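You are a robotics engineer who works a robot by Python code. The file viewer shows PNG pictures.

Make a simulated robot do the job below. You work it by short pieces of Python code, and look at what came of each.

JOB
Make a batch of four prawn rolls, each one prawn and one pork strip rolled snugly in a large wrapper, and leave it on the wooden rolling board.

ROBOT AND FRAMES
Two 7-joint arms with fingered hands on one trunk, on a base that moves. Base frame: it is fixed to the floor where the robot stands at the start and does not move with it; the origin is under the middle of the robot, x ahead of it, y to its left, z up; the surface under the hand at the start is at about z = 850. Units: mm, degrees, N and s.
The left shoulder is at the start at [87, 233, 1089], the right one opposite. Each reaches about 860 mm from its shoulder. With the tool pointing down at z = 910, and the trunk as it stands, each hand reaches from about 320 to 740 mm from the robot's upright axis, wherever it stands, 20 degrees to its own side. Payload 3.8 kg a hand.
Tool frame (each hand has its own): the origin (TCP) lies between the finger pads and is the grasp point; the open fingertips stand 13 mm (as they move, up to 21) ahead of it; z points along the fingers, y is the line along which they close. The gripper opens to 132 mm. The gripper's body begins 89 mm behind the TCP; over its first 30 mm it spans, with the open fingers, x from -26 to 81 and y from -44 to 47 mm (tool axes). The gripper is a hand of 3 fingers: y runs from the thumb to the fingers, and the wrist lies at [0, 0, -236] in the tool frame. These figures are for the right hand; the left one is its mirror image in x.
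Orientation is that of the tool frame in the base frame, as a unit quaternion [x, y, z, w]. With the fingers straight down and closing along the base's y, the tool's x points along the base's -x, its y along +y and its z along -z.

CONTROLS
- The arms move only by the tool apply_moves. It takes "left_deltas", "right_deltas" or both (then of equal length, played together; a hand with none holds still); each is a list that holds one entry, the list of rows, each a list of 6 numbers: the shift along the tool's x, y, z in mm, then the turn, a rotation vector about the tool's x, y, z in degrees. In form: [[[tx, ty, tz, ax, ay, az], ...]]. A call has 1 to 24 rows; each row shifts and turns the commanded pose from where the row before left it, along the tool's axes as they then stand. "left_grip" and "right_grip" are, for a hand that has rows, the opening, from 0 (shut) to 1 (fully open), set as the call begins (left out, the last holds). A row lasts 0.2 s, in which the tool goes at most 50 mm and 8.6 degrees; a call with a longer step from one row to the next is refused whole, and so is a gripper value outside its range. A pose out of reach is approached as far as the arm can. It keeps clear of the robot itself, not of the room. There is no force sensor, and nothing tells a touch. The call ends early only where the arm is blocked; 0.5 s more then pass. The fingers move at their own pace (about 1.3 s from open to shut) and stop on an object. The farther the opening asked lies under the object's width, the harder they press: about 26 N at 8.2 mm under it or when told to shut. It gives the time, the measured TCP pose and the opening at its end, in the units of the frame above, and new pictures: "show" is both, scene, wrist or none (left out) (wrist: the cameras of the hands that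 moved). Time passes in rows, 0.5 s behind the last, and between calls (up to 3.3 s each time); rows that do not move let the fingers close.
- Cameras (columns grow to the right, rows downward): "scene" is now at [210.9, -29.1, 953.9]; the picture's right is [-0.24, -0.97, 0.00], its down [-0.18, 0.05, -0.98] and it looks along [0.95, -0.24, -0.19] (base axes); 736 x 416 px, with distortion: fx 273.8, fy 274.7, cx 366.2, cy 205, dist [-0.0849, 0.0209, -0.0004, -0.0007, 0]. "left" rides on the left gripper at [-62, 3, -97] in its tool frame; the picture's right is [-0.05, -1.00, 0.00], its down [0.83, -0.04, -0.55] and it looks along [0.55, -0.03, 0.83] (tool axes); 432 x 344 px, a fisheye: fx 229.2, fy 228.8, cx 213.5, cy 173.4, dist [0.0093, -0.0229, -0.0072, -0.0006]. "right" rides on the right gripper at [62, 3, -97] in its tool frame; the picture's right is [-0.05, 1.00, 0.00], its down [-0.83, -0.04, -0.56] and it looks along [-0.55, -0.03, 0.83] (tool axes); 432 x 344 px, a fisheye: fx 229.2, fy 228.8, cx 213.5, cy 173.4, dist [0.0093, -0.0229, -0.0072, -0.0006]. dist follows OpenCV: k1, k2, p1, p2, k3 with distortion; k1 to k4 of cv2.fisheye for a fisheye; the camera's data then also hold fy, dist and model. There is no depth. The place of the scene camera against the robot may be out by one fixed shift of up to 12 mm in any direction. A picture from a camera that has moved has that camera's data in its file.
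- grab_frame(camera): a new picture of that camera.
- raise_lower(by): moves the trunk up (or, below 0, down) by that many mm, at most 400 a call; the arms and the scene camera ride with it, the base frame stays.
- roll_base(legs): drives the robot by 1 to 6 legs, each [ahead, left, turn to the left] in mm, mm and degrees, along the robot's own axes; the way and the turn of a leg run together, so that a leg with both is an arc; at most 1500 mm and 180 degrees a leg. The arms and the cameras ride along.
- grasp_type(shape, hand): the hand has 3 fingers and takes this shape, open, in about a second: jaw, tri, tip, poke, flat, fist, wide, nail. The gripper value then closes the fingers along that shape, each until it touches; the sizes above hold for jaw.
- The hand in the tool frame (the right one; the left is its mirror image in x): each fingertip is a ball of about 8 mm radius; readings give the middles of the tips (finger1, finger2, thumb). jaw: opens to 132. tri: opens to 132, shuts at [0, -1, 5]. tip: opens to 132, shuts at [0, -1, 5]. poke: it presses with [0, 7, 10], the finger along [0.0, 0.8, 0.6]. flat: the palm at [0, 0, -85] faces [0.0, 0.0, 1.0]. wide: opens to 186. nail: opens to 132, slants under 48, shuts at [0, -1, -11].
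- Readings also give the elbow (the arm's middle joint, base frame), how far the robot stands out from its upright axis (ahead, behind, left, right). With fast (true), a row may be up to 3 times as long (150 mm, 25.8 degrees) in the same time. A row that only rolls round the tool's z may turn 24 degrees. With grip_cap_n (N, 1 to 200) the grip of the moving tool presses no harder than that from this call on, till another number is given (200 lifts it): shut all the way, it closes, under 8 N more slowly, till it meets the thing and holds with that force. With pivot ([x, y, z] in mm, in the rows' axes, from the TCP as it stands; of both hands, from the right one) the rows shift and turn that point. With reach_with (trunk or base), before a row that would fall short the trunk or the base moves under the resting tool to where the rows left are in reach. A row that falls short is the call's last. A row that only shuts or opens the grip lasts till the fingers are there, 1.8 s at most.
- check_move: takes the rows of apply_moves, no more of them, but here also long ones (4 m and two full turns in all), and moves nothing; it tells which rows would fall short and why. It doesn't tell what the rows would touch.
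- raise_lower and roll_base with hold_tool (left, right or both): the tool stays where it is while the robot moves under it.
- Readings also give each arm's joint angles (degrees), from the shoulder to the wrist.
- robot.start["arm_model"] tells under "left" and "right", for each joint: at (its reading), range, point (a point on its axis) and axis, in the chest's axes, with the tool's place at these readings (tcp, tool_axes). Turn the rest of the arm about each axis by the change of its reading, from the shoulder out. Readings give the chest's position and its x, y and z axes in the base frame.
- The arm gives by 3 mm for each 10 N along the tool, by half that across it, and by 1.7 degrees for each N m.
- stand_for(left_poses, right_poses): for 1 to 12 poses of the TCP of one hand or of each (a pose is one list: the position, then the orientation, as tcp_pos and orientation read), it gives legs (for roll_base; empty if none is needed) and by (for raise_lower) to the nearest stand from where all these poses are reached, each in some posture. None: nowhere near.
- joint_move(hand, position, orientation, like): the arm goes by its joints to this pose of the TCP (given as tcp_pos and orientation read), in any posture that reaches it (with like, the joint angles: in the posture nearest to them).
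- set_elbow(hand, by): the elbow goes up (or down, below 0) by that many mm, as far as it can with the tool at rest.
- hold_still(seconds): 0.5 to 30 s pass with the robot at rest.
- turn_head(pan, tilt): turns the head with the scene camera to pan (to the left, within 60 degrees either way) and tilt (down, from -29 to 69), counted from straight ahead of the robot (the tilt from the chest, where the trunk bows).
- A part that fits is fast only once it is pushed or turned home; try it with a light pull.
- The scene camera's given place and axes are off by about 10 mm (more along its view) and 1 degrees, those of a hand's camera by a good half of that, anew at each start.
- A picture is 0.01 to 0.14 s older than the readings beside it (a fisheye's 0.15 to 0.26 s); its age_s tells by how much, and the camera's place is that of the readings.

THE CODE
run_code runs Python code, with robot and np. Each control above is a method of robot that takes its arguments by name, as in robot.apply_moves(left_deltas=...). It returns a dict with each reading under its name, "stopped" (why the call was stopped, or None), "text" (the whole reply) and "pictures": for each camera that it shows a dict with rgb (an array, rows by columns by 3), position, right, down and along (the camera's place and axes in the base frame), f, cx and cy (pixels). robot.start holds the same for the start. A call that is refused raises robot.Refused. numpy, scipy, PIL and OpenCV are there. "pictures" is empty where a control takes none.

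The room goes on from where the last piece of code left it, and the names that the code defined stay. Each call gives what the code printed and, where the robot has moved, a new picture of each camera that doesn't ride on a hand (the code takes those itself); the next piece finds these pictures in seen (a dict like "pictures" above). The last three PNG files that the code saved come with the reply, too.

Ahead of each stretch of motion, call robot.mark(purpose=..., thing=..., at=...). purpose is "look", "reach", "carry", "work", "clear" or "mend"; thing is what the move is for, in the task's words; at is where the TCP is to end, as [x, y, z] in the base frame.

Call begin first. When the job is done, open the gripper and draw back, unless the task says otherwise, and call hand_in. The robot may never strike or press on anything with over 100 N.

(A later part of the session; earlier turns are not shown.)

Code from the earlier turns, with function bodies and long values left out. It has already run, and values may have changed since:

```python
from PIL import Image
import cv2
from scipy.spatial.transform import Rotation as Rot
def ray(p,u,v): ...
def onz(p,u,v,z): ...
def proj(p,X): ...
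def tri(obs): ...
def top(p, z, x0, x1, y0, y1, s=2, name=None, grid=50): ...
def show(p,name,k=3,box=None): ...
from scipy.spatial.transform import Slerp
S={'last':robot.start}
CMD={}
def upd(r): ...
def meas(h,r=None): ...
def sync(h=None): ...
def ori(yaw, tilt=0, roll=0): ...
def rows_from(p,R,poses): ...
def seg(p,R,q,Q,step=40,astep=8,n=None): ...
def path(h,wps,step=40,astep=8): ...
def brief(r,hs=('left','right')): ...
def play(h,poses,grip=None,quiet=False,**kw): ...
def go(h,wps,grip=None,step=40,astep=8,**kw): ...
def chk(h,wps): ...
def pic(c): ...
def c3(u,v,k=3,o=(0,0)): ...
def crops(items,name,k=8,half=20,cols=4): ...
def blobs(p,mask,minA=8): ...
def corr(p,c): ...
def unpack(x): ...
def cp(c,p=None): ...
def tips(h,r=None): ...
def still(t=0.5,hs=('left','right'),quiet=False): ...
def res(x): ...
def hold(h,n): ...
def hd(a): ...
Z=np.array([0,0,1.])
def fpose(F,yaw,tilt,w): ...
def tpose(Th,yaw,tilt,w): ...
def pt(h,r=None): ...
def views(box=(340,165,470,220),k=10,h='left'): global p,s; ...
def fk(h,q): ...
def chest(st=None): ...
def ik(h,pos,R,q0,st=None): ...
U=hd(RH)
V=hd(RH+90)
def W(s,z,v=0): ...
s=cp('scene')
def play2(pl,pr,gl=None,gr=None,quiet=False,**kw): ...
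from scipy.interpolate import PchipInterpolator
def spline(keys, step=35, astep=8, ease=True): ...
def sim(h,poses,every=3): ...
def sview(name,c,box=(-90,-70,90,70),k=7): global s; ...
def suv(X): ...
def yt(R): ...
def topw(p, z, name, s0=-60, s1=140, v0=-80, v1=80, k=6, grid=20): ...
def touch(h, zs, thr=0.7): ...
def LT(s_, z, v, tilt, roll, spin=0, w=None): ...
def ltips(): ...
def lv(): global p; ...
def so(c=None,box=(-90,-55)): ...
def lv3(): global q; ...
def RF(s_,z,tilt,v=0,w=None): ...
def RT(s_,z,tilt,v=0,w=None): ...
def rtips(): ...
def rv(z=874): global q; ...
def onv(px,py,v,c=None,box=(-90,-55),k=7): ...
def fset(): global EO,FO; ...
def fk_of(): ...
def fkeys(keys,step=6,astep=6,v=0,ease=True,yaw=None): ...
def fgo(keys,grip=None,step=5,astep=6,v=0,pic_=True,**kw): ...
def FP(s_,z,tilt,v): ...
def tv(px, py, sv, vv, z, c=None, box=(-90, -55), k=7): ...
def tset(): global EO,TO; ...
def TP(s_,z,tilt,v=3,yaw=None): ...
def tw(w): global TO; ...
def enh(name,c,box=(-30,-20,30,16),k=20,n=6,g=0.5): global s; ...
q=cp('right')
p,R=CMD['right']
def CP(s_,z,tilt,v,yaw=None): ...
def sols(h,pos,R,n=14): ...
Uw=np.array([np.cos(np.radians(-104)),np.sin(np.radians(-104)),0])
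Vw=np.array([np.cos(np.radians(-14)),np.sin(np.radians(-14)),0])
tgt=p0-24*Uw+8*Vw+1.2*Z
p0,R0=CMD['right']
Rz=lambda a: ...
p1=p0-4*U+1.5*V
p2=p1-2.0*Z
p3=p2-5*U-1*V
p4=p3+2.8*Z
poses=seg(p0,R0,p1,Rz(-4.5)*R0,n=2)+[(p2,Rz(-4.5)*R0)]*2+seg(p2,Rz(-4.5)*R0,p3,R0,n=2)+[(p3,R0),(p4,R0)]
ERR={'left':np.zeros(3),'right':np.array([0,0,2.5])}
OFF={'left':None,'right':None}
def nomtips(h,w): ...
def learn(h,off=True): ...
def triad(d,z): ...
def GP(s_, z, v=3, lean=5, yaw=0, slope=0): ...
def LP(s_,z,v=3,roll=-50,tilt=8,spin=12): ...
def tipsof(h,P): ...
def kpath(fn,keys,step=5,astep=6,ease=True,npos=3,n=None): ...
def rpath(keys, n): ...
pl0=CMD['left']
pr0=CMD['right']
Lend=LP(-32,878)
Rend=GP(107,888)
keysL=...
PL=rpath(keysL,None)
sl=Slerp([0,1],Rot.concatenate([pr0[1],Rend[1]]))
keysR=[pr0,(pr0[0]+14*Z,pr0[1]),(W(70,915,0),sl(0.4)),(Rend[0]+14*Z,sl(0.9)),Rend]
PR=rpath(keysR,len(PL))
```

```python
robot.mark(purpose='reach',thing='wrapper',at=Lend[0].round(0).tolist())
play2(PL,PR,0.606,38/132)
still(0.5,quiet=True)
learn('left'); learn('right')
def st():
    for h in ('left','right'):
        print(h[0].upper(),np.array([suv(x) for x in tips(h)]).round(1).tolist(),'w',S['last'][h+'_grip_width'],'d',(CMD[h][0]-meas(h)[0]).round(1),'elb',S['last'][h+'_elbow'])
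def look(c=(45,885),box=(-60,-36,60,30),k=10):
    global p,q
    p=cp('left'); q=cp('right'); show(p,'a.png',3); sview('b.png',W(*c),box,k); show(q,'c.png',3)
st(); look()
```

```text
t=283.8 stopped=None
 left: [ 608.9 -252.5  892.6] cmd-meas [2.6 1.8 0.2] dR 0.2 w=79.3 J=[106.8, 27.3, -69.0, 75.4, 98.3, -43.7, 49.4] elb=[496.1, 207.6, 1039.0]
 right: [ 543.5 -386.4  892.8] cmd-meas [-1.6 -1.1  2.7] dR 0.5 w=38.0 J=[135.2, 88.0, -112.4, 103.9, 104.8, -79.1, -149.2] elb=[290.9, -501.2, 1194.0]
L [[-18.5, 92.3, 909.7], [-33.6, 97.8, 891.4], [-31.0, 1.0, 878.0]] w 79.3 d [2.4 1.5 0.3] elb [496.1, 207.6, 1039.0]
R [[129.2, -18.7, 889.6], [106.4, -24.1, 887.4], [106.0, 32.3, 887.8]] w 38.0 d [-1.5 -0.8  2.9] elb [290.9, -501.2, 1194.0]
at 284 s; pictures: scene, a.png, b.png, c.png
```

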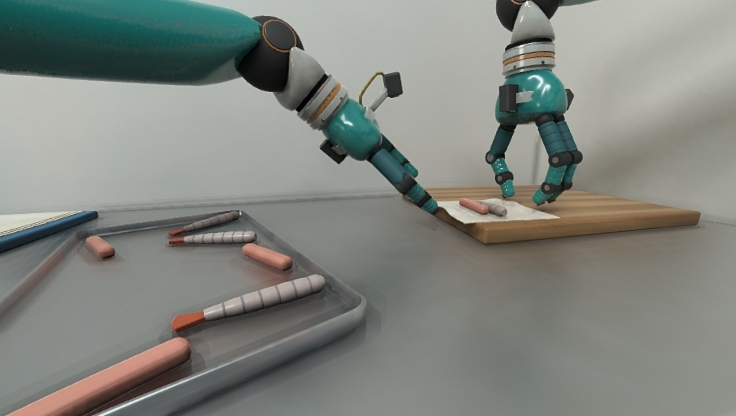

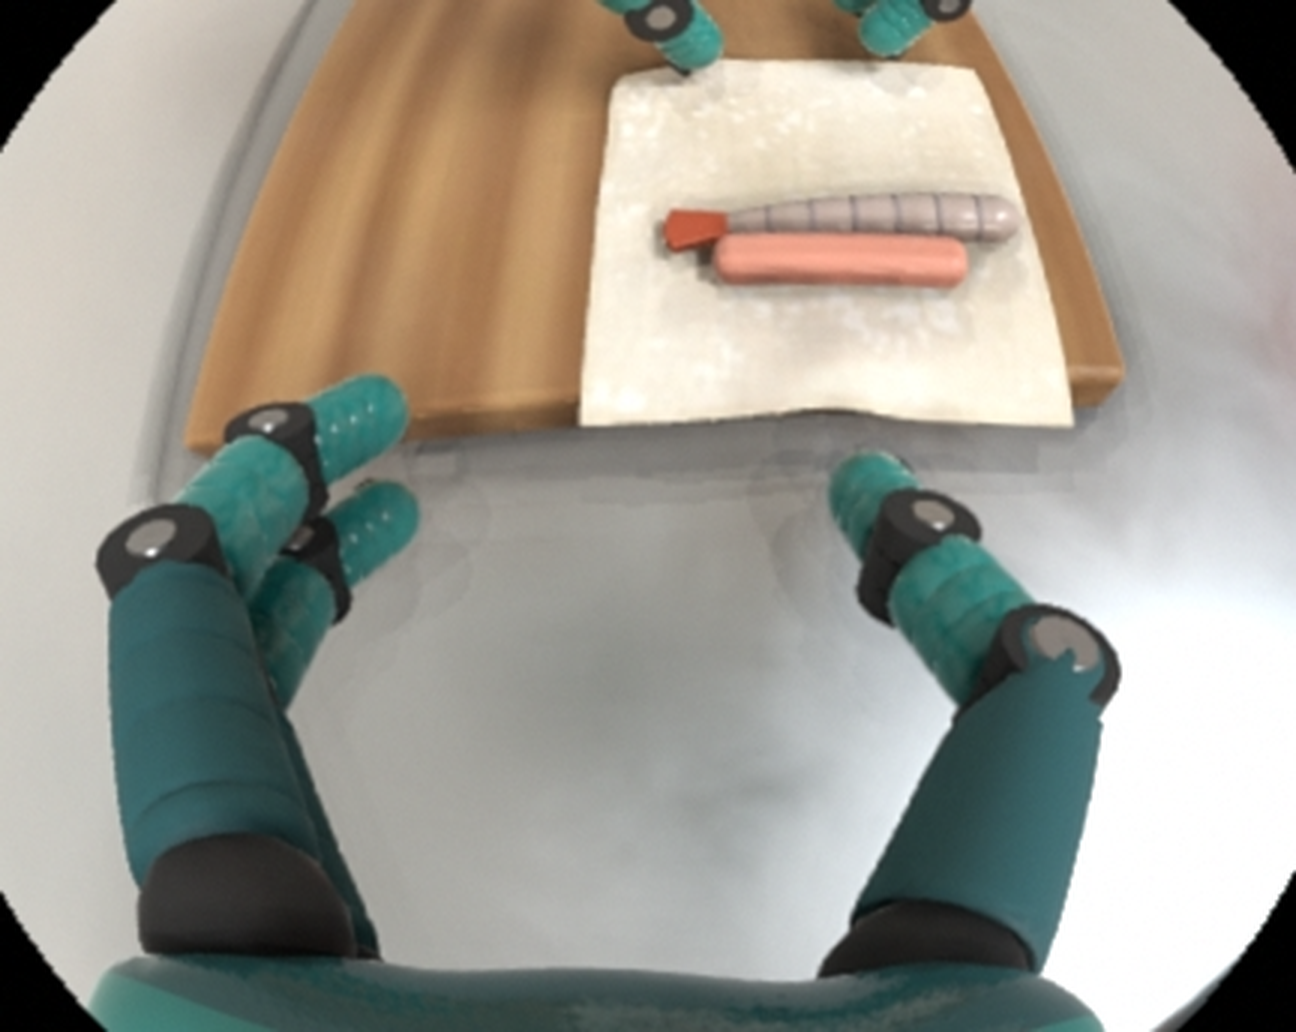

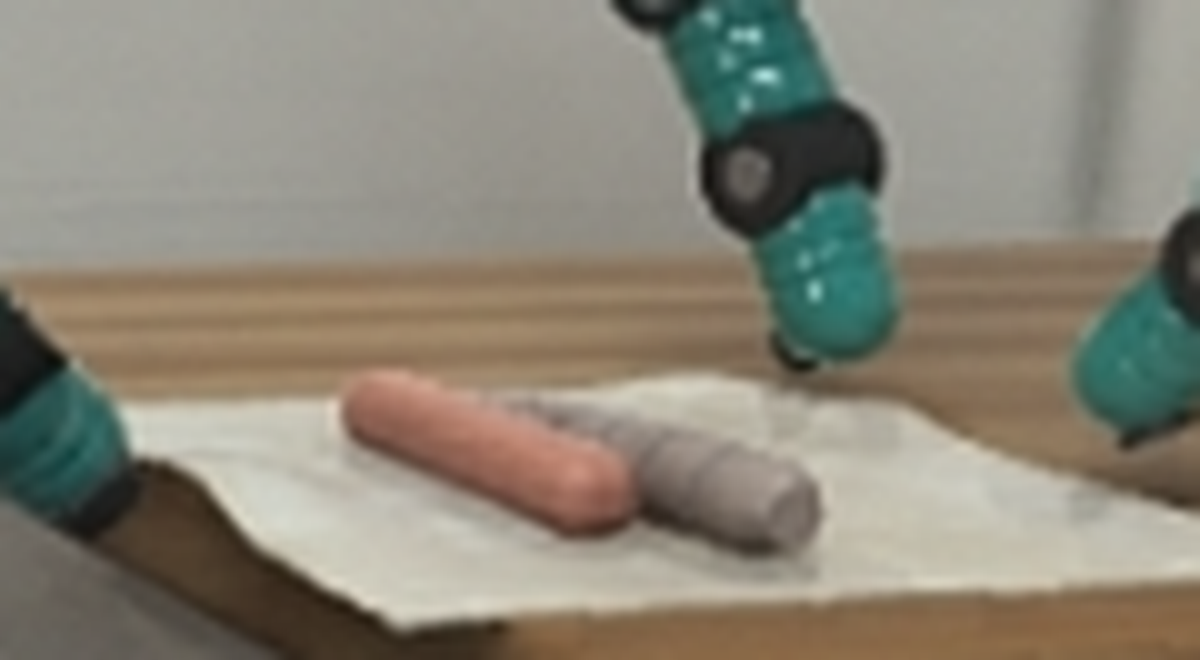

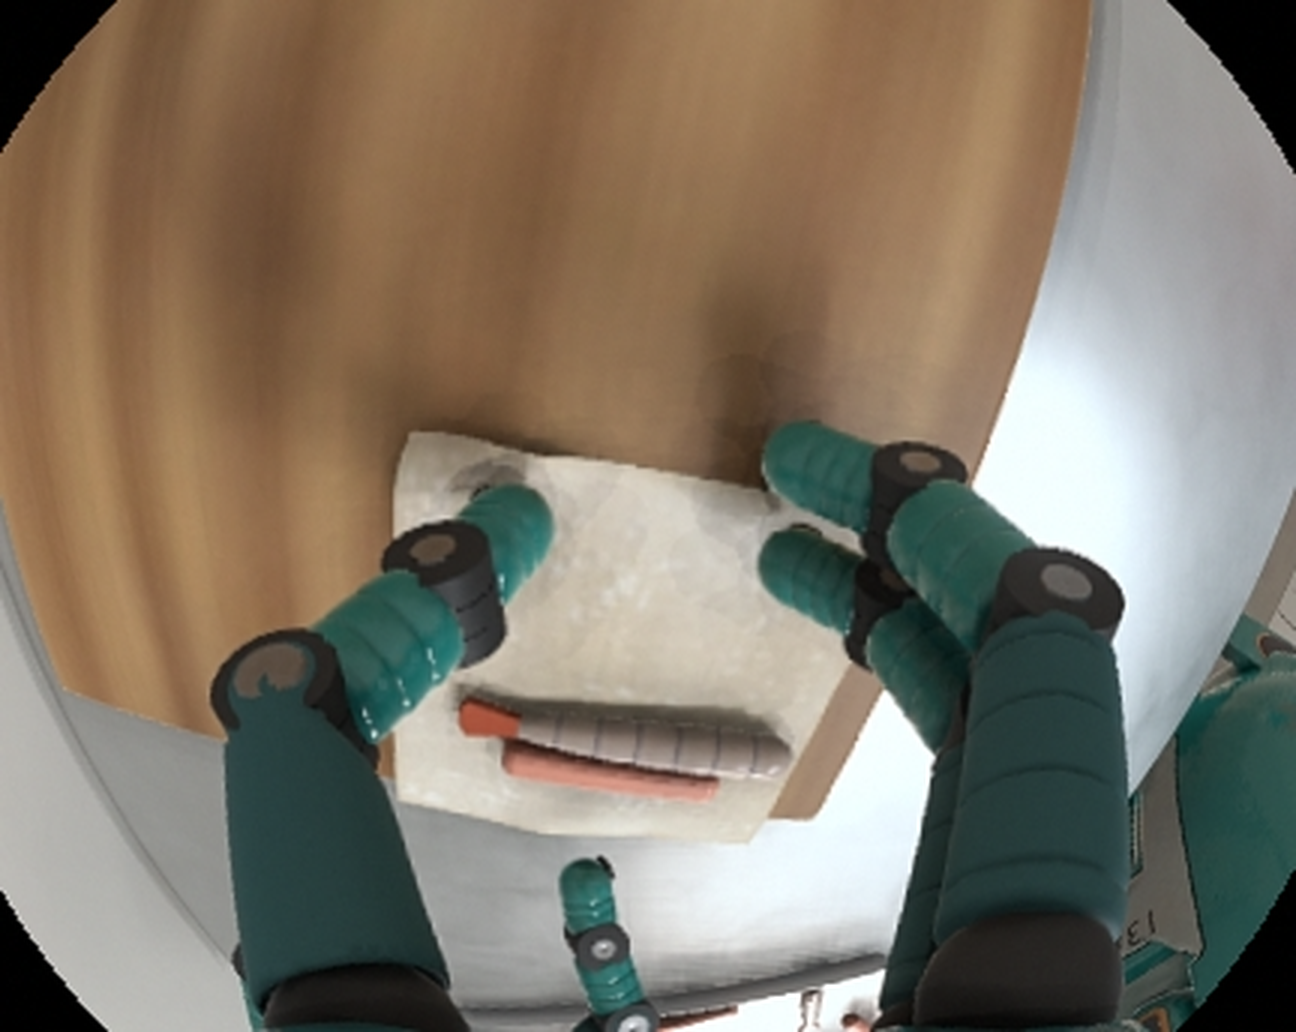

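```python
topw(p,869.5,'a.png',-50,140,-70,75,6); topw(q,869.5,'c.png',-50,140,-70,75,6)
for h,pp in (('left',p),('right',q)):
    for g in ('left','right'):
        print(h,'cam sees',g,(proj(pp,tips(g))*3).round(0).tolist())
```

```text
left cam sees left [[379.0, 408.0], [393.0, 516.0], [887.0, 498.0]]
left cam sees right [[855.0, -8.0], [889.0, 34.0], [697.0, 41.0]]
right cam sees left [[282.0, 903.0], [291.0, 876.0], [583.0, 886.0]]
right cam sees right [[797.0, 466.0], [789.0, 569.0], [500.0, 534.0]]
at 284 s; pictures: a.png, c.png
```

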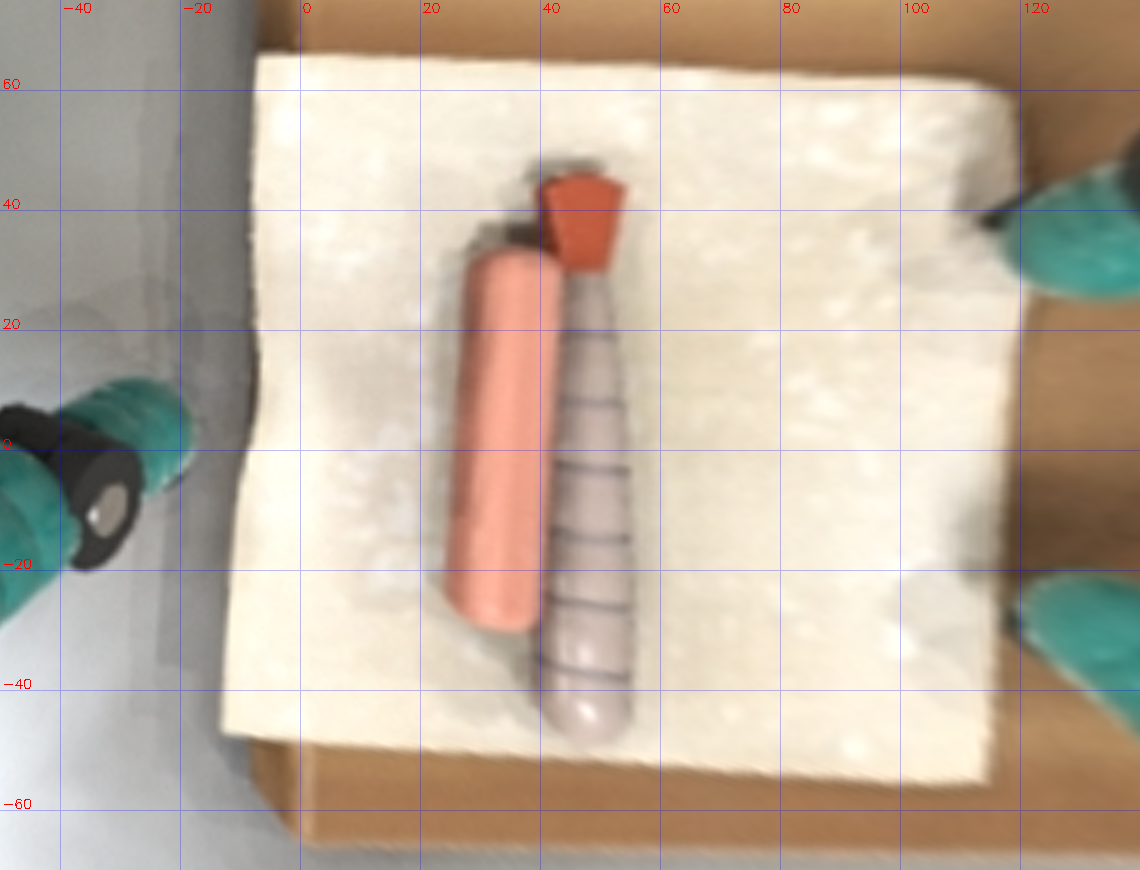

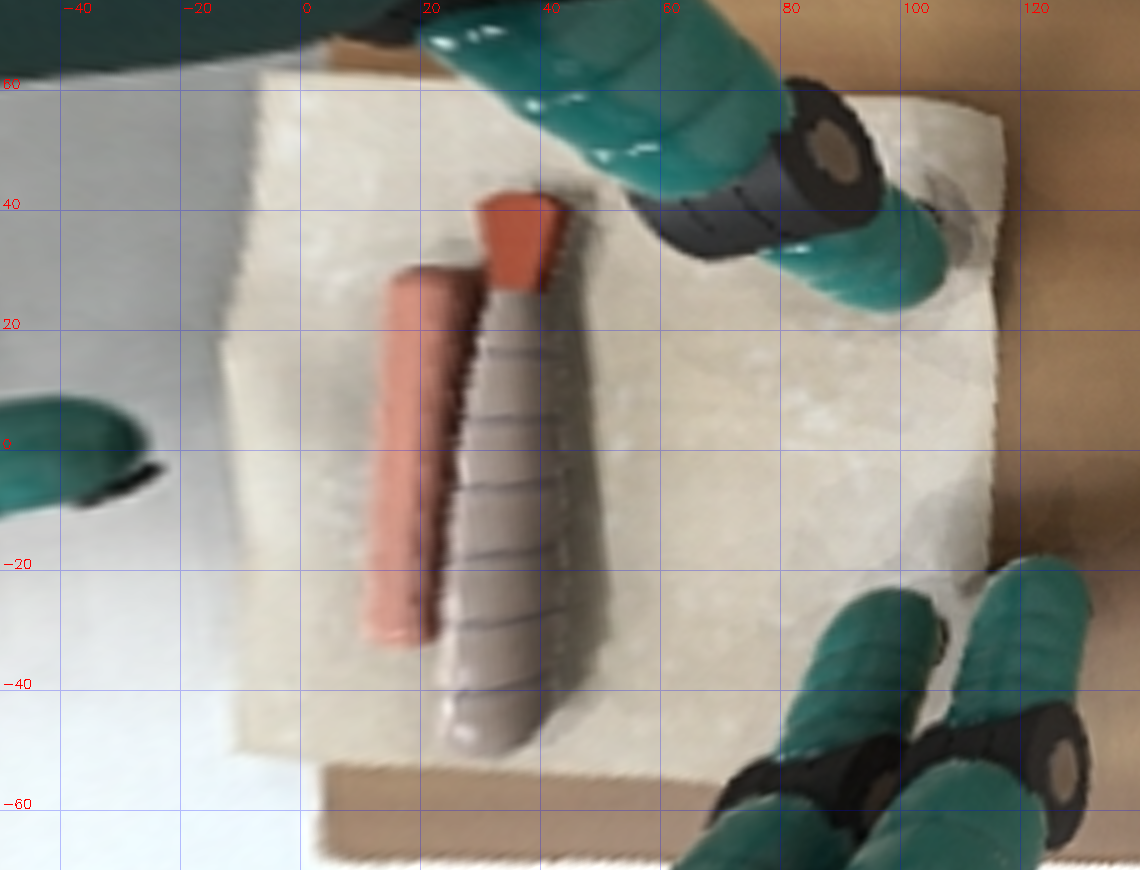

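```python
robot.mark(purpose='work',thing='wrapper',at=LP(6,880)[0].round(0).tolist())
PL=kpath(LP,[(-31,878,1),(-24,864,4),(-18,861,4),(-8,861,4),(-7.5,868,4),(-5.5,874,4),(-1,878.5,4),(6,880,4)],step=5)
PR=kpath(GP,[(106,887.6,4,5,0),(109,882,4,5,-2.5),(109,878.8,4,5,-2.5)],step=3)
play2(PL,PR)
still(0.5,quiet=True); st(); look()
```

```text
t=287.6 stopped=None
 left: [ 605.8 -288.4  896.1] cmd-meas [ 2.6  0.7 -1.4] dR 0.2 w=79.9 J=[108.3, 21.3, -68.3, 68.9, 97.6, -44.3, 49.0] elb=[491.0, 170.4, 1038.3]
 right: [ 543.6 -390.6  885.4] cmd-meas [-2.5  0.4  1.4] dR 0.4 w=38.0 J=[134.1, 87.6, -112.5, 103.0, 104.8, -78.7, -147.2] elb=[293.5, -499.3, 1190.0]
L [[17.5, 95.0, 913.1], [2.5, 100.4, 894.8], [6.1, 4.3, 881.5]] w 79.9 d [ 2.7  0.6 -1.3] elb [491.8, 172.5, 1039.5]
R [[131.9, -18.7, 882.7], [108.9, -23.1, 880.4], [111.0, 33.3, 880.3]] w 38.0 d [-2.5  0.4  1.4] elb [293.5, -499.3, 1190.0]
at 288 s; pictures: scene, a.png, b.png, c.png
```

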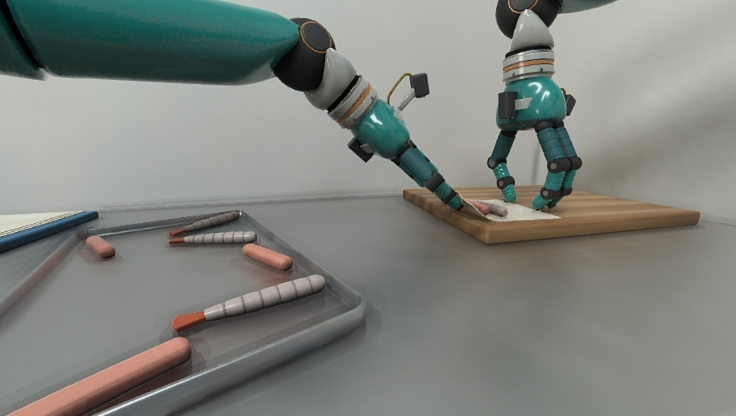

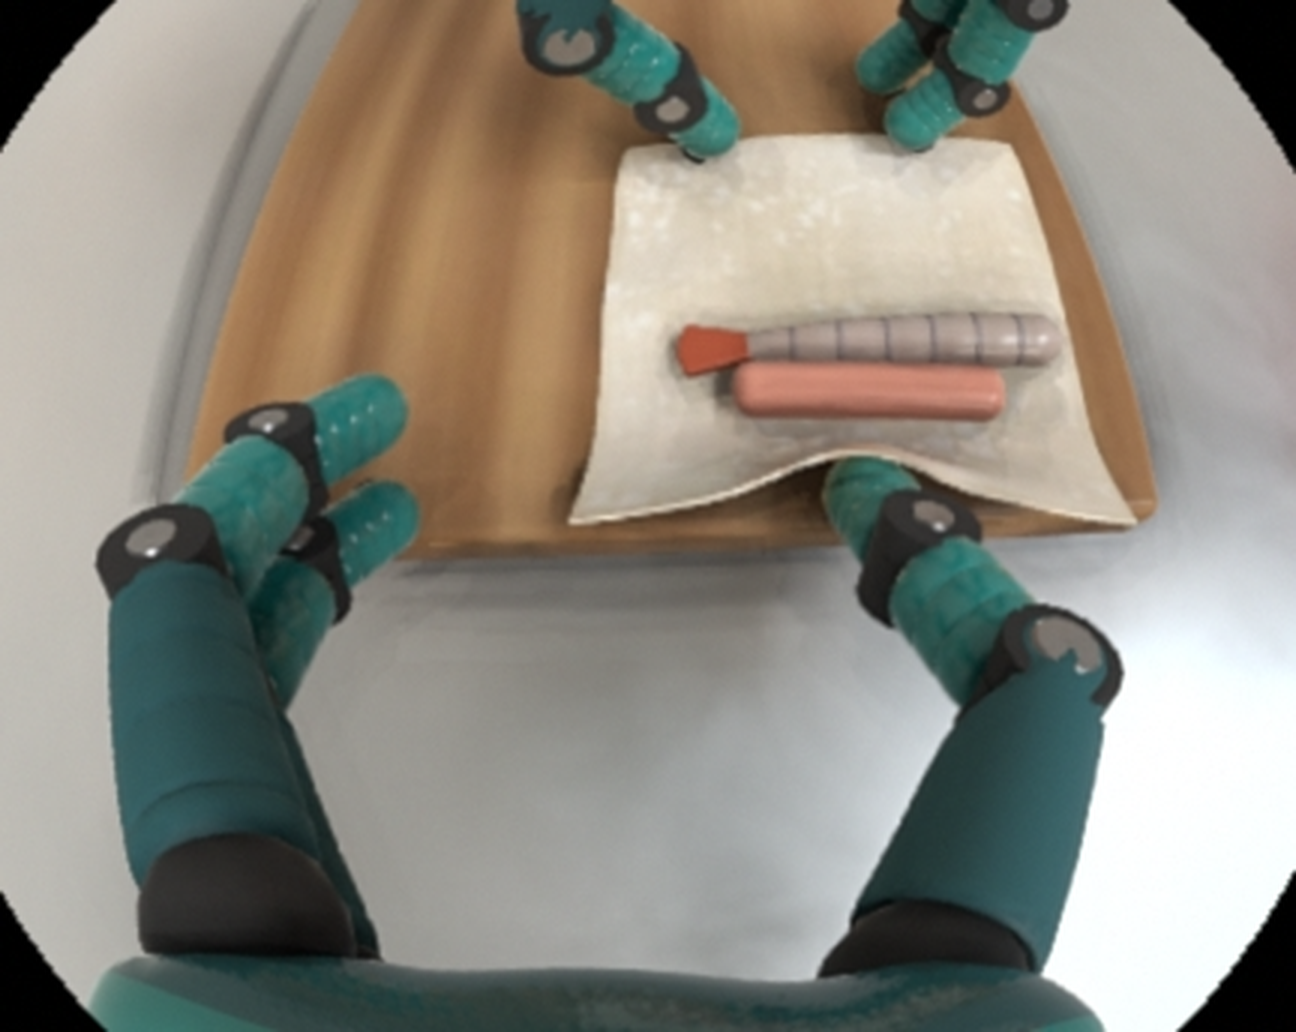

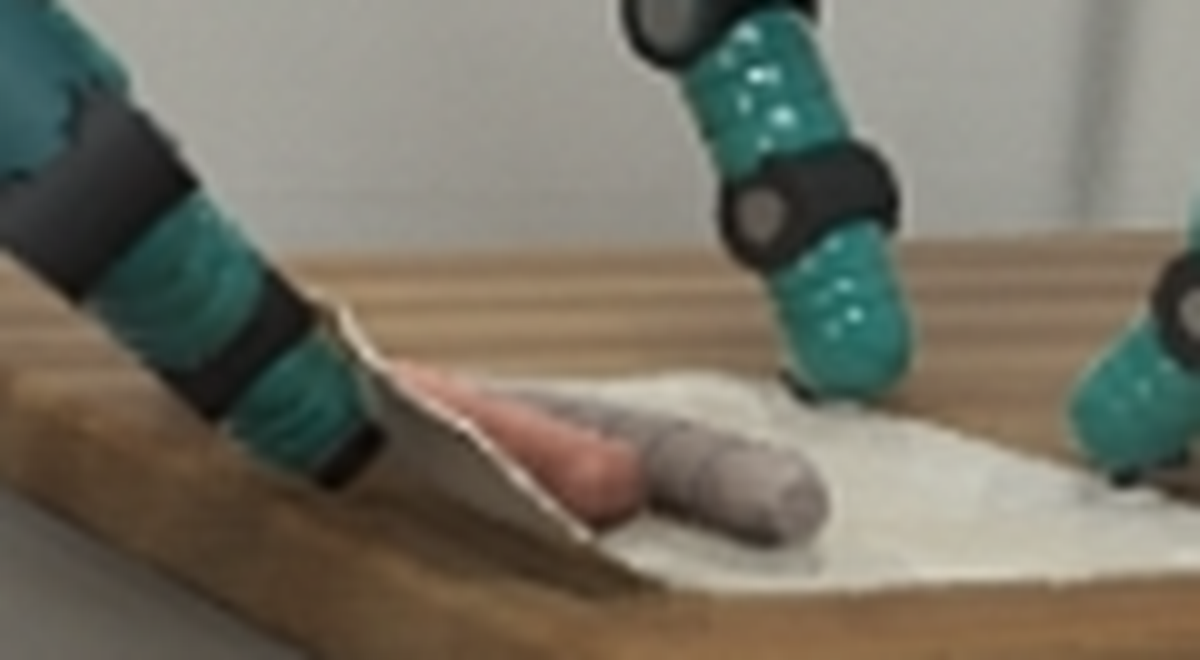

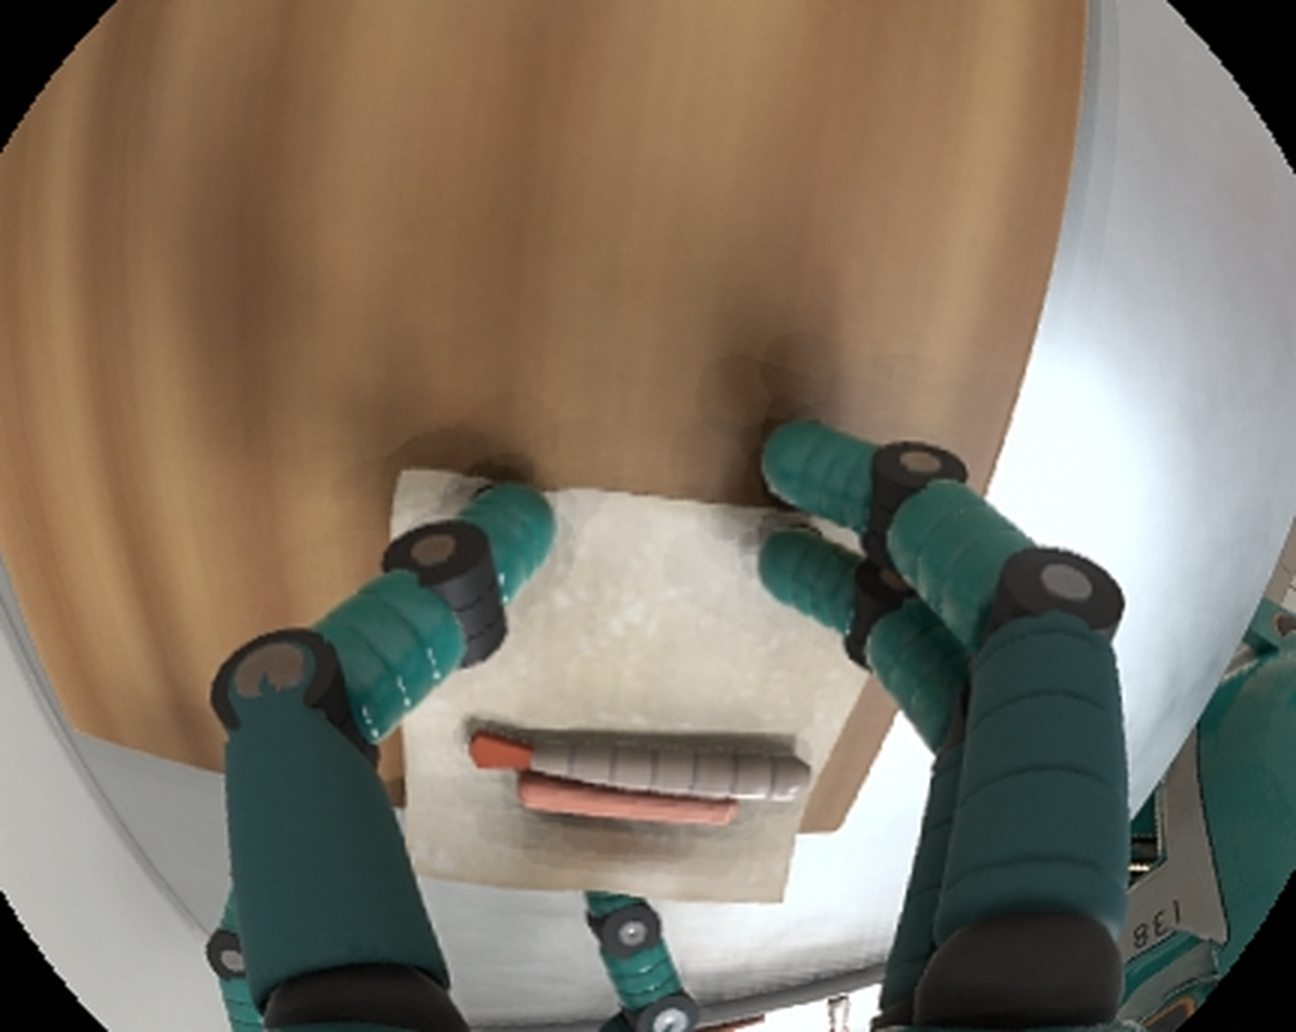

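```python
learn('left'); learn('right')
robot.mark(purpose='work',thing='wrapper',at=LP(27,891,4,-55)[0].round(0).tolist())
PL=kpath(LP,[(6.1,881.5,4.3,-50),(12,883,4,-50),(17,887.5,4,-52),(22,890.8,4,-54),(27,891.5,4,-55)],step=4)
PR=kpath(GP,[(110,880.3,5,5,-2.2),(110,878.6,5,5,-2.2)],step=3)
play2(PL,PR,quiet=True)
still(0.5,quiet=True); st(); look()
```

```text
L [[33.9, 94.2, 923.3], [20.6, 99.6, 903.7], [25.3, 2.8, 891.3]] w 80.4 d [ 2.8 -1.5 -0.7] elb [487.7, 165.0, 1033.0]
R [[131.7, -18.5, 882.3], [108.8, -22.9, 880.0], [110.9, 33.5, 880.1]] w 38.3 d [-2.8  0.3 -0.1] elb [293.5, -499.3, 1190.0]
at 291 s; pictures: scene, a.png, b.png, c.png
```

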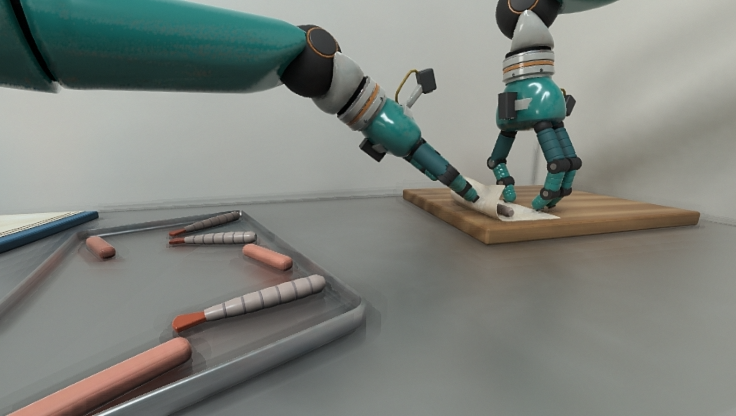

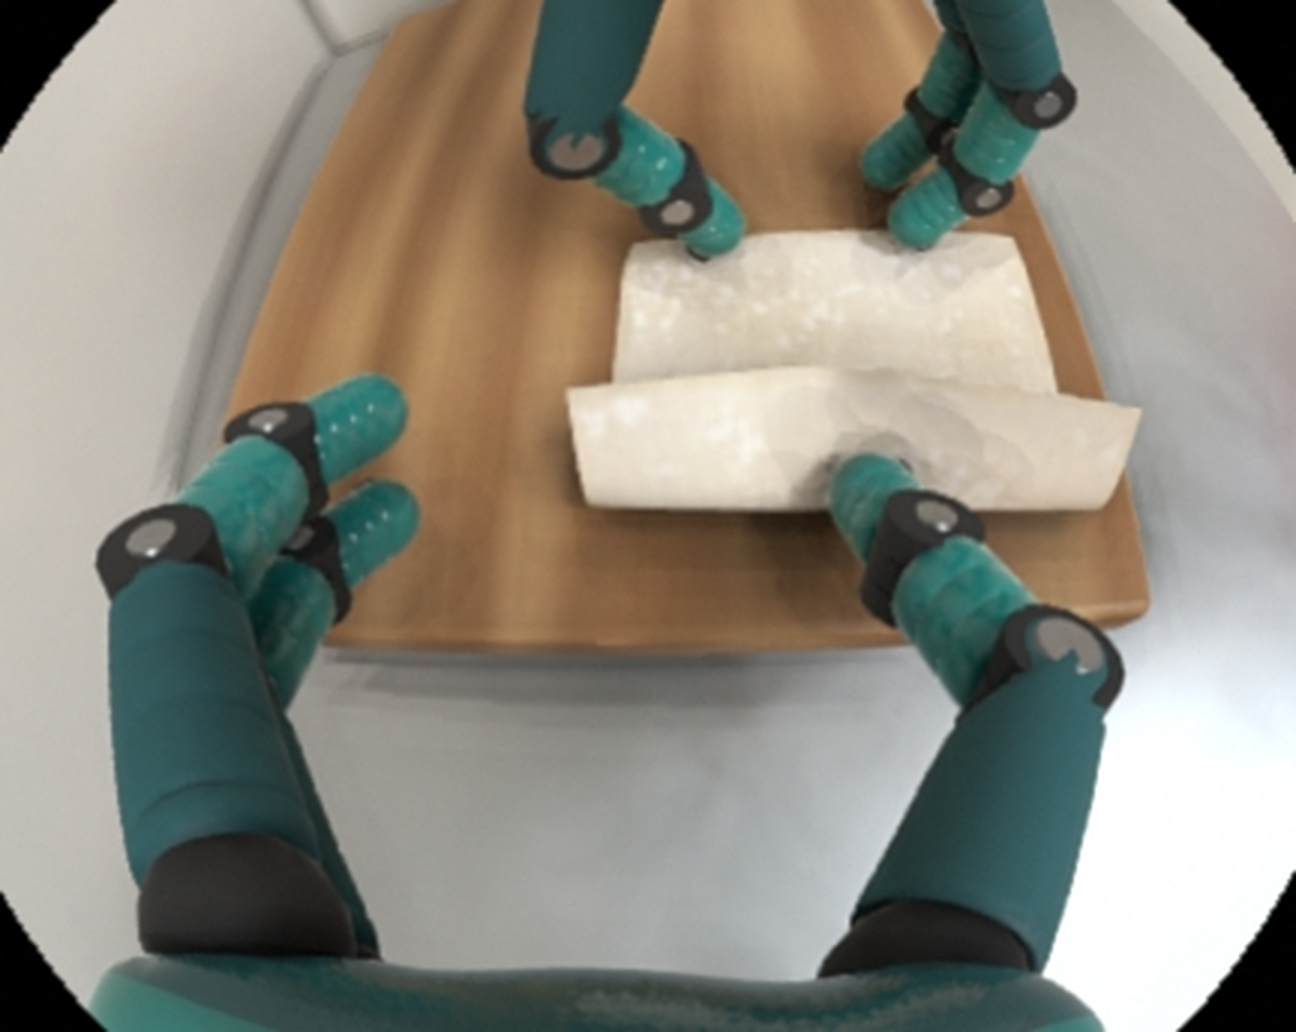

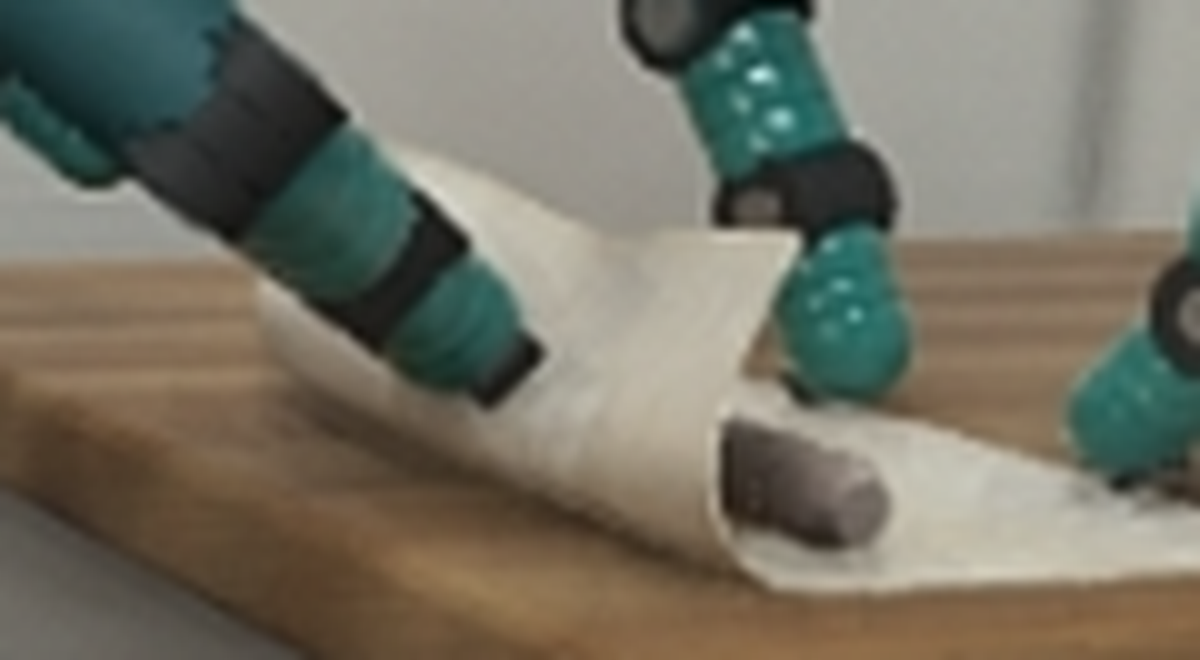

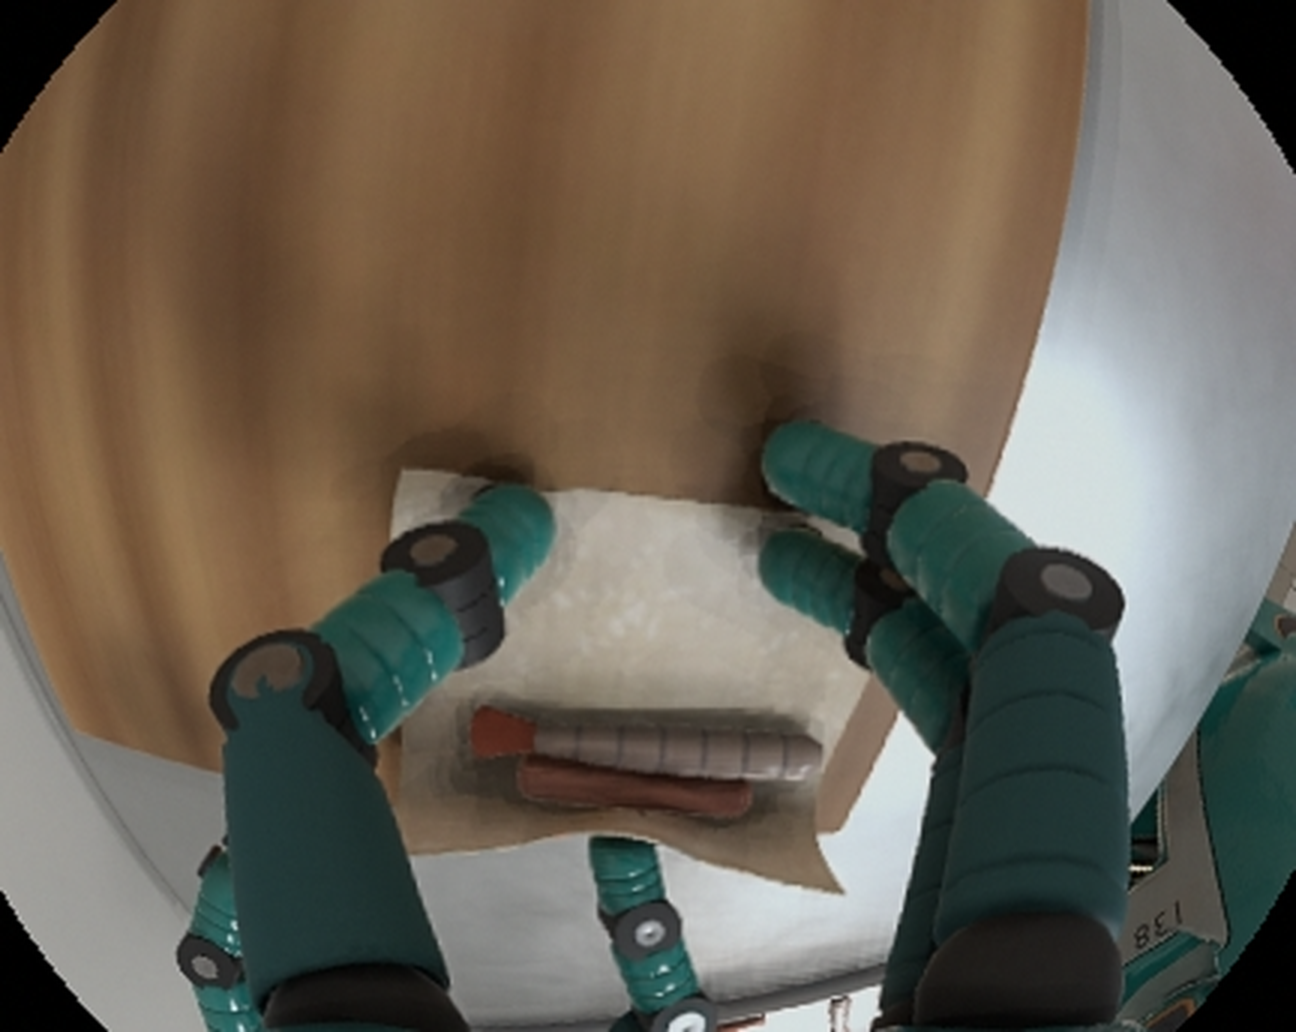

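```python
def t2(a,c): 
    X,r=tri([(p,a[0]/3,a[1]/3),(q,c[0]/3,c[1]/3)]); return suv(X).round(1),np.round(r[0]*2,1)
def bpx(px,py,c=(45,885),box=(-60,-36),k=10):
    uv=proj(s,W(*c))[0].astype(int); return (s,uv[0]+box[0]+(px+.5)/k-.5,uv[1]+box[1]+(py+.5)/k-.5)
def t3(b,a=None,c=None,**kw):
    obs=[bpx(*b,**kw)]+([(p,a[0]/3,a[1]/3)] if a else [])+([(q,c[0]/3,c[1]/3)] if c else [])
    X,r=tri(obs); return suv(X).round(1),np.round(r,1)
def oz(pp,px,z): return suv(onz(pp,px[0]/3,px[1]/3,z)).round(1)
print('near corner',t2((1140,409),(845,893)),t3((800,232),(1140,409),(845,893)))
print('edge centre',t2((850,366),(620,833)))
print('head',t3((860,505),c=(815,757)),oz(q,(815,757),876),'fan',oz(q,(475,732),873),'mid',oz(q,(650,752),875))
print('pork',oz(q,(522,778),875),oz(q,(750,795),875))
topw(q,875,'c.png',-10,130,-70,75,7)
```

```text
near corner (array([ 32.6, -50.6, 909.3]), np.float64(1.7)) (array([ 32.2, -50.4, 909.3]), array([0.6, 0.7, 1.1]))
edge centre (array([ 47.9,   6.2, 901.8]), np.float64(2.2))
head (array([ 47.8, -45.2, 877.1]), array([0.4, 0.4])) [ 47.1 -46.  876. ] fan [ 45.9  41.3 873. ] mid [ 46.1  -2.8 875. ]
pork [ 31.9  29.1 875. ] [ 29.8 -32.5 875. ]
at 291 s; pictures: c.png
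```

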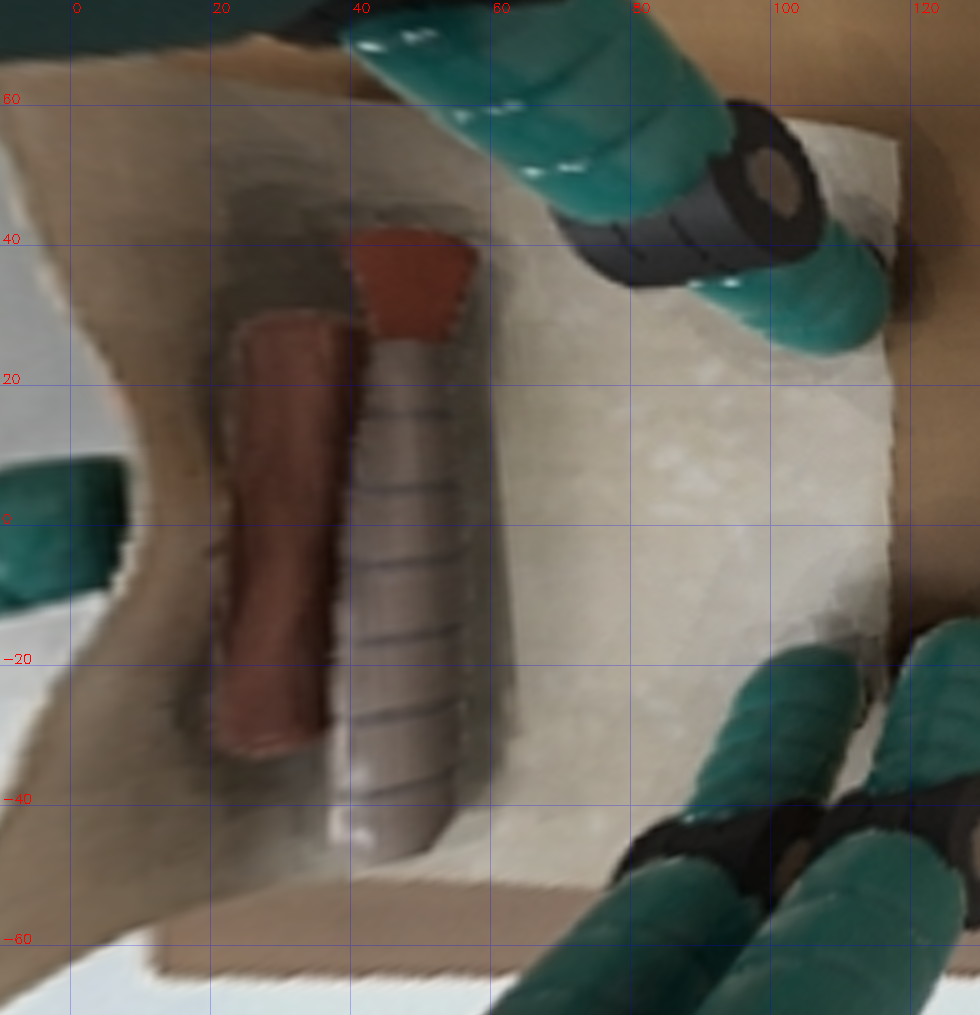

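```python
print(OFF['left'].round(1), OFF['right'].round(1))
def LG(s_,z,v=3,lean=55,yaw=0,slope=0,o=None):
    o=OFF['left'] if o is None else o; a,b=o[1],o[2]
    d=Rz(yaw).apply(V*np.cos(np.radians(slope))+Z*np.sin(np.radians(slope))); zz=-Z*np.cos(np.radians(lean))+U*np.sin(np.radians(lean))
    R=Rot.from_matrix(triad(d,zz)@triad(a-b,np.array([0,0,1.])).T)
    return (W(s_,z,v)+ERR['left']-R.apply((a+b)/2),R)
o27=nomtips('left',28)
P=LG(22,898,3,58,o=o27); print(np.array([suv(x) for x in P[0]-ERR['left']+P[1].apply(o27)]).round(1), np.degrees((CMD['left'][1].inv()*P[1]).magnitude()), suv(P[0]),suv(CMD['left'][0]))
for lean in (55,62,70):
    P=LG(36,889.5,3,lean,o=o27); R=P[1]
    pts={'cam':[-81,3,-97],'box':[45,0,-110],'wrist':[0,0,-236],'kn_up':[-12,48,-47],'kn_lo':[12,48,-47],'kn_th':[0,-48,-47]}
    print(lean,{k:suv(P[0]+R.apply(x)).round(0).tolist() for k,x in pts.items()}, ik('left',P[0],R,np.array(S['last']['left_joint angles']))[0].round(0))
P=GP(62,884,5,5); print({k:suv(P[0]+P[1].apply(x)).round(0).tolist() for k,x in {'box':[-45,0,-110],'palm':[-28,0,-89],'kn_f':[-12,50,-47],'kn_th':[0,-50,-47]}.items()})
```

```text
[[-12.1  47.6   5.4]
 [ 12.2  48.    6.5]
 [  0.  -48.3   4.1]] [[ 11.7  27.1   4.8]
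 [-11.8  27.5   5.3]
 [ -0.1 -27.7   3.9]]
[[ 34.6  20.3 917.9]
 [ 22.   26.6 898. ]
 [ 22.  -20.6 898. ]] 8.328399478241797 [ 20.3   4.3 904.2] [ 23.   52.8 904.6]
55 {'cam': [1.0, -15.0, 1016.0], 'box': [-80.0, 15.0, 923.0], 'wrist': [-159.0, 1.0, 1031.0], 'kn_up': [10.0, 47.0, 943.0], 'kn_lo': [-4.0, 53.0, 924.0], 'kn_th': [-10.0, -43.0, 912.0]} [105.  19. -66.  71. 103. -44.  42.]
62 {'cam': [-15.0, -15.0, 1011.0], 'box': [-84.0, 15.0, 909.0], 'wrist': [-175.0, 1.0, 1006.0], 'kn_up': [3.0, 47.0, 939.0], 'kn_lo': [-8.0, 53.0, 919.0], 'kn_th': [-13.0, -43.0, 906.0]} [100.  19. -62.  72. 104. -40.  36.]
70 {'cam': [-31.0, -15.0, 1003.0], 'box': [-86.0, 15.0, 892.0], 'wrist': [-189.0, 1.0, 976.0], 'kn_up': [-4.0, 47.0, 934.0], 'kn_lo': [-12.0, 53.0, 912.0], 'kn_th': [-15.0, -43.0, 900.0]} [ 93.  18. -57.  73. 107. -38.  27.]
{'box': [14.0, -3.0, 996.0], 'palm': [32.0, 0.0, 977.0], 'kn_f': [62.0, -46.0, 938.0], 'kn_th': [53.0, 54.0, 935.0]}
at 291 s; pictures: none, as the robot has not moved
```

```python
s=cp('scene'); im=cv2.resize(s['rgb'][0:260,260:620],None,fx=4,fy=4,interpolation=cv2.INTER_CUBIC)
for h,sg in (('left',-1),('right',1)):
    P,R=meas(h)
    for x in (-60,-40,-20,0,20,40,60,80,100):
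        for z in (-90,-120,-150,-180):
            uv=(proj(s,P+R.apply([sg*x,0,z]))[0]-[260,0])*4+2
            cv2.circle(im,(int(uv[0]),int(uv[1])),3,(255,0,0) if x==0 else ((255,255,0) if x>0 else (0,128,255)),-1)
Image.fromarray(im).save('a.png')
```

```text
at 291 s; pictures: a.png
```

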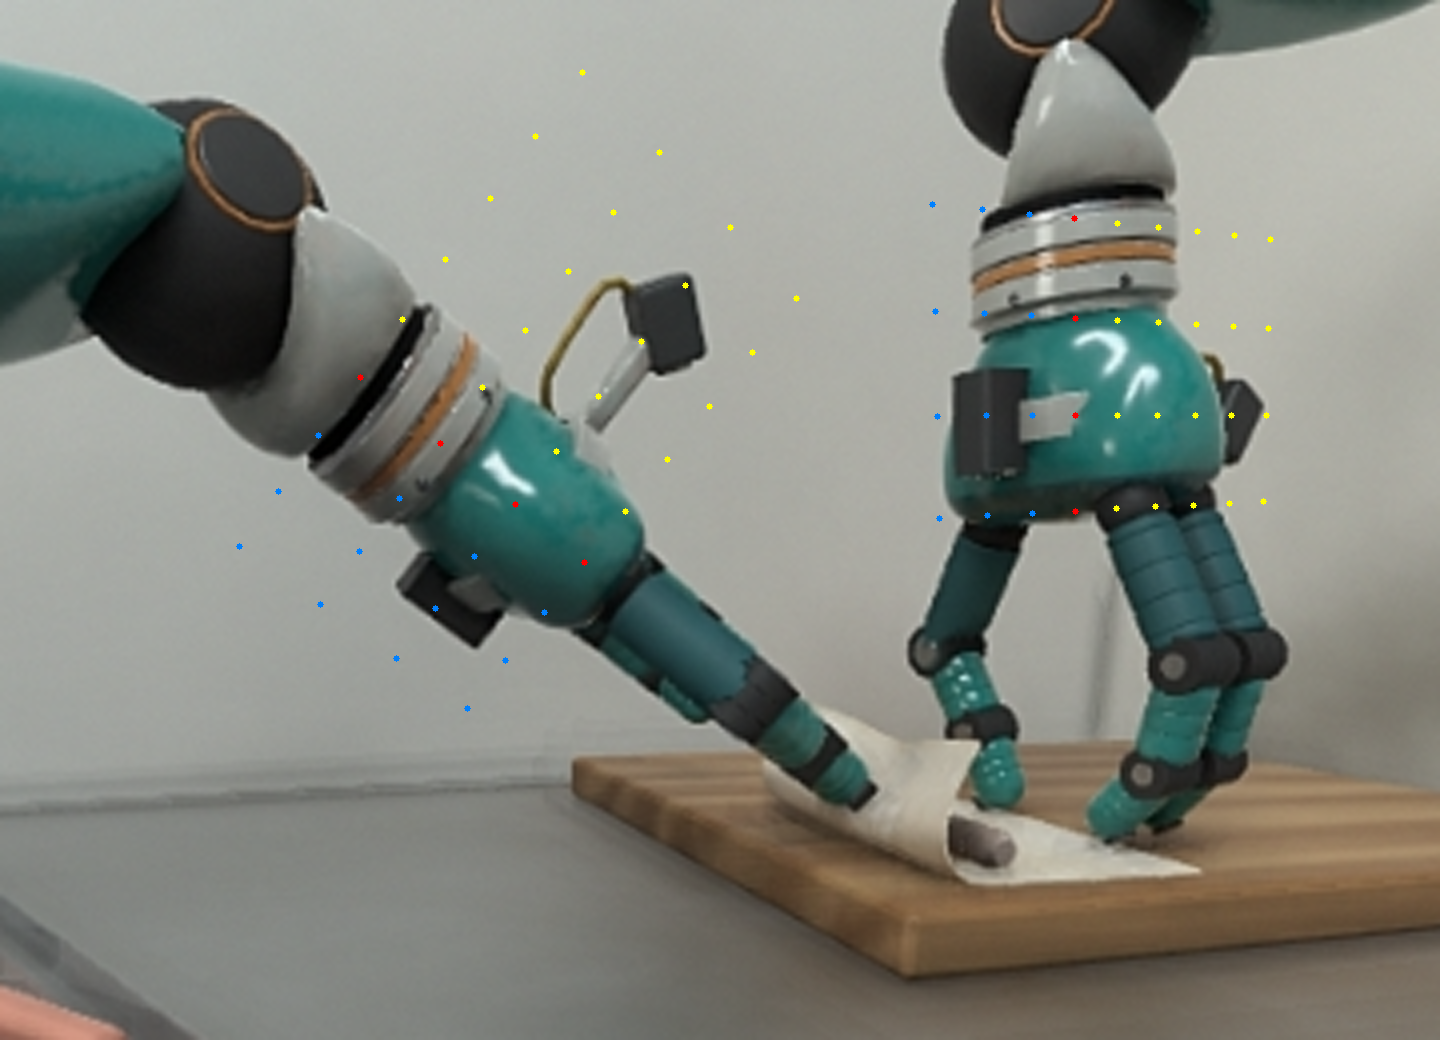

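```python
learn('left')
o28=nomtips('left',28)
Rw=LG(0,0,0,60,18,0,o=o28)[1]
Th=W(24,894.5,3)
Pa=(Th+ERR['left']-Rw.apply(OFF['left'][2]),Rw); Pb=(Th+ERR['left']-Rw.apply(o28[2]),Rw)
print(tipsof('left',Pa)); print(np.array([suv(x) for x in Pb[0]-ERR['left']+Rw.apply(o28)]).round(1))
robot.mark(purpose='work',thing='wrapper',at=Pb[0].round(0).tolist())
R0=CMD['left'][1]; sl=Slerp([0,1],Rot.concatenate([R0,Rw])); Th0=tips('left')[2]
poses=[(Th0+(Th-Th0)*min(1,1.6*t)+ERR['left']-sl(t).apply(OFF['left'][2]),sl(t)) for t in (0.25,0.5,0.75,1)]
play('left',poses,quiet=True)
play('left',seg(*Pa,*Pb,n=3),28/132,quiet=True,grip_cap_n=200)
still(0.5,quiet=True); learn('left'); st(); look()
```

```text
[[13.8, 94.6, 925.5], [1.1, 97.4, 905.0], [24.0, 3.0, 894.5]]
[[ 23.1  45.7 914.6]
 [  9.4  47.9 894.5]
 [ 24.    3.  894.5]]
L [[24.9, 44.0, 914.7], [11.9, 47.7, 894.5], [25.2, 2.5, 894.6]] w 27.4 d [ 3.7 -0.3 -0.6] elb [495.1, 195.5, 1041.7]
R [[131.6, -18.4, 882.6], [108.6, -22.8, 880.3], [110.8, 33.6, 880.6]] w 37.8 d [-2.9  0.2 -0.5] elb [292.9, -502.8, 1193.4]
at 294 s; pictures: scene, a.png, b.png, c.png
```

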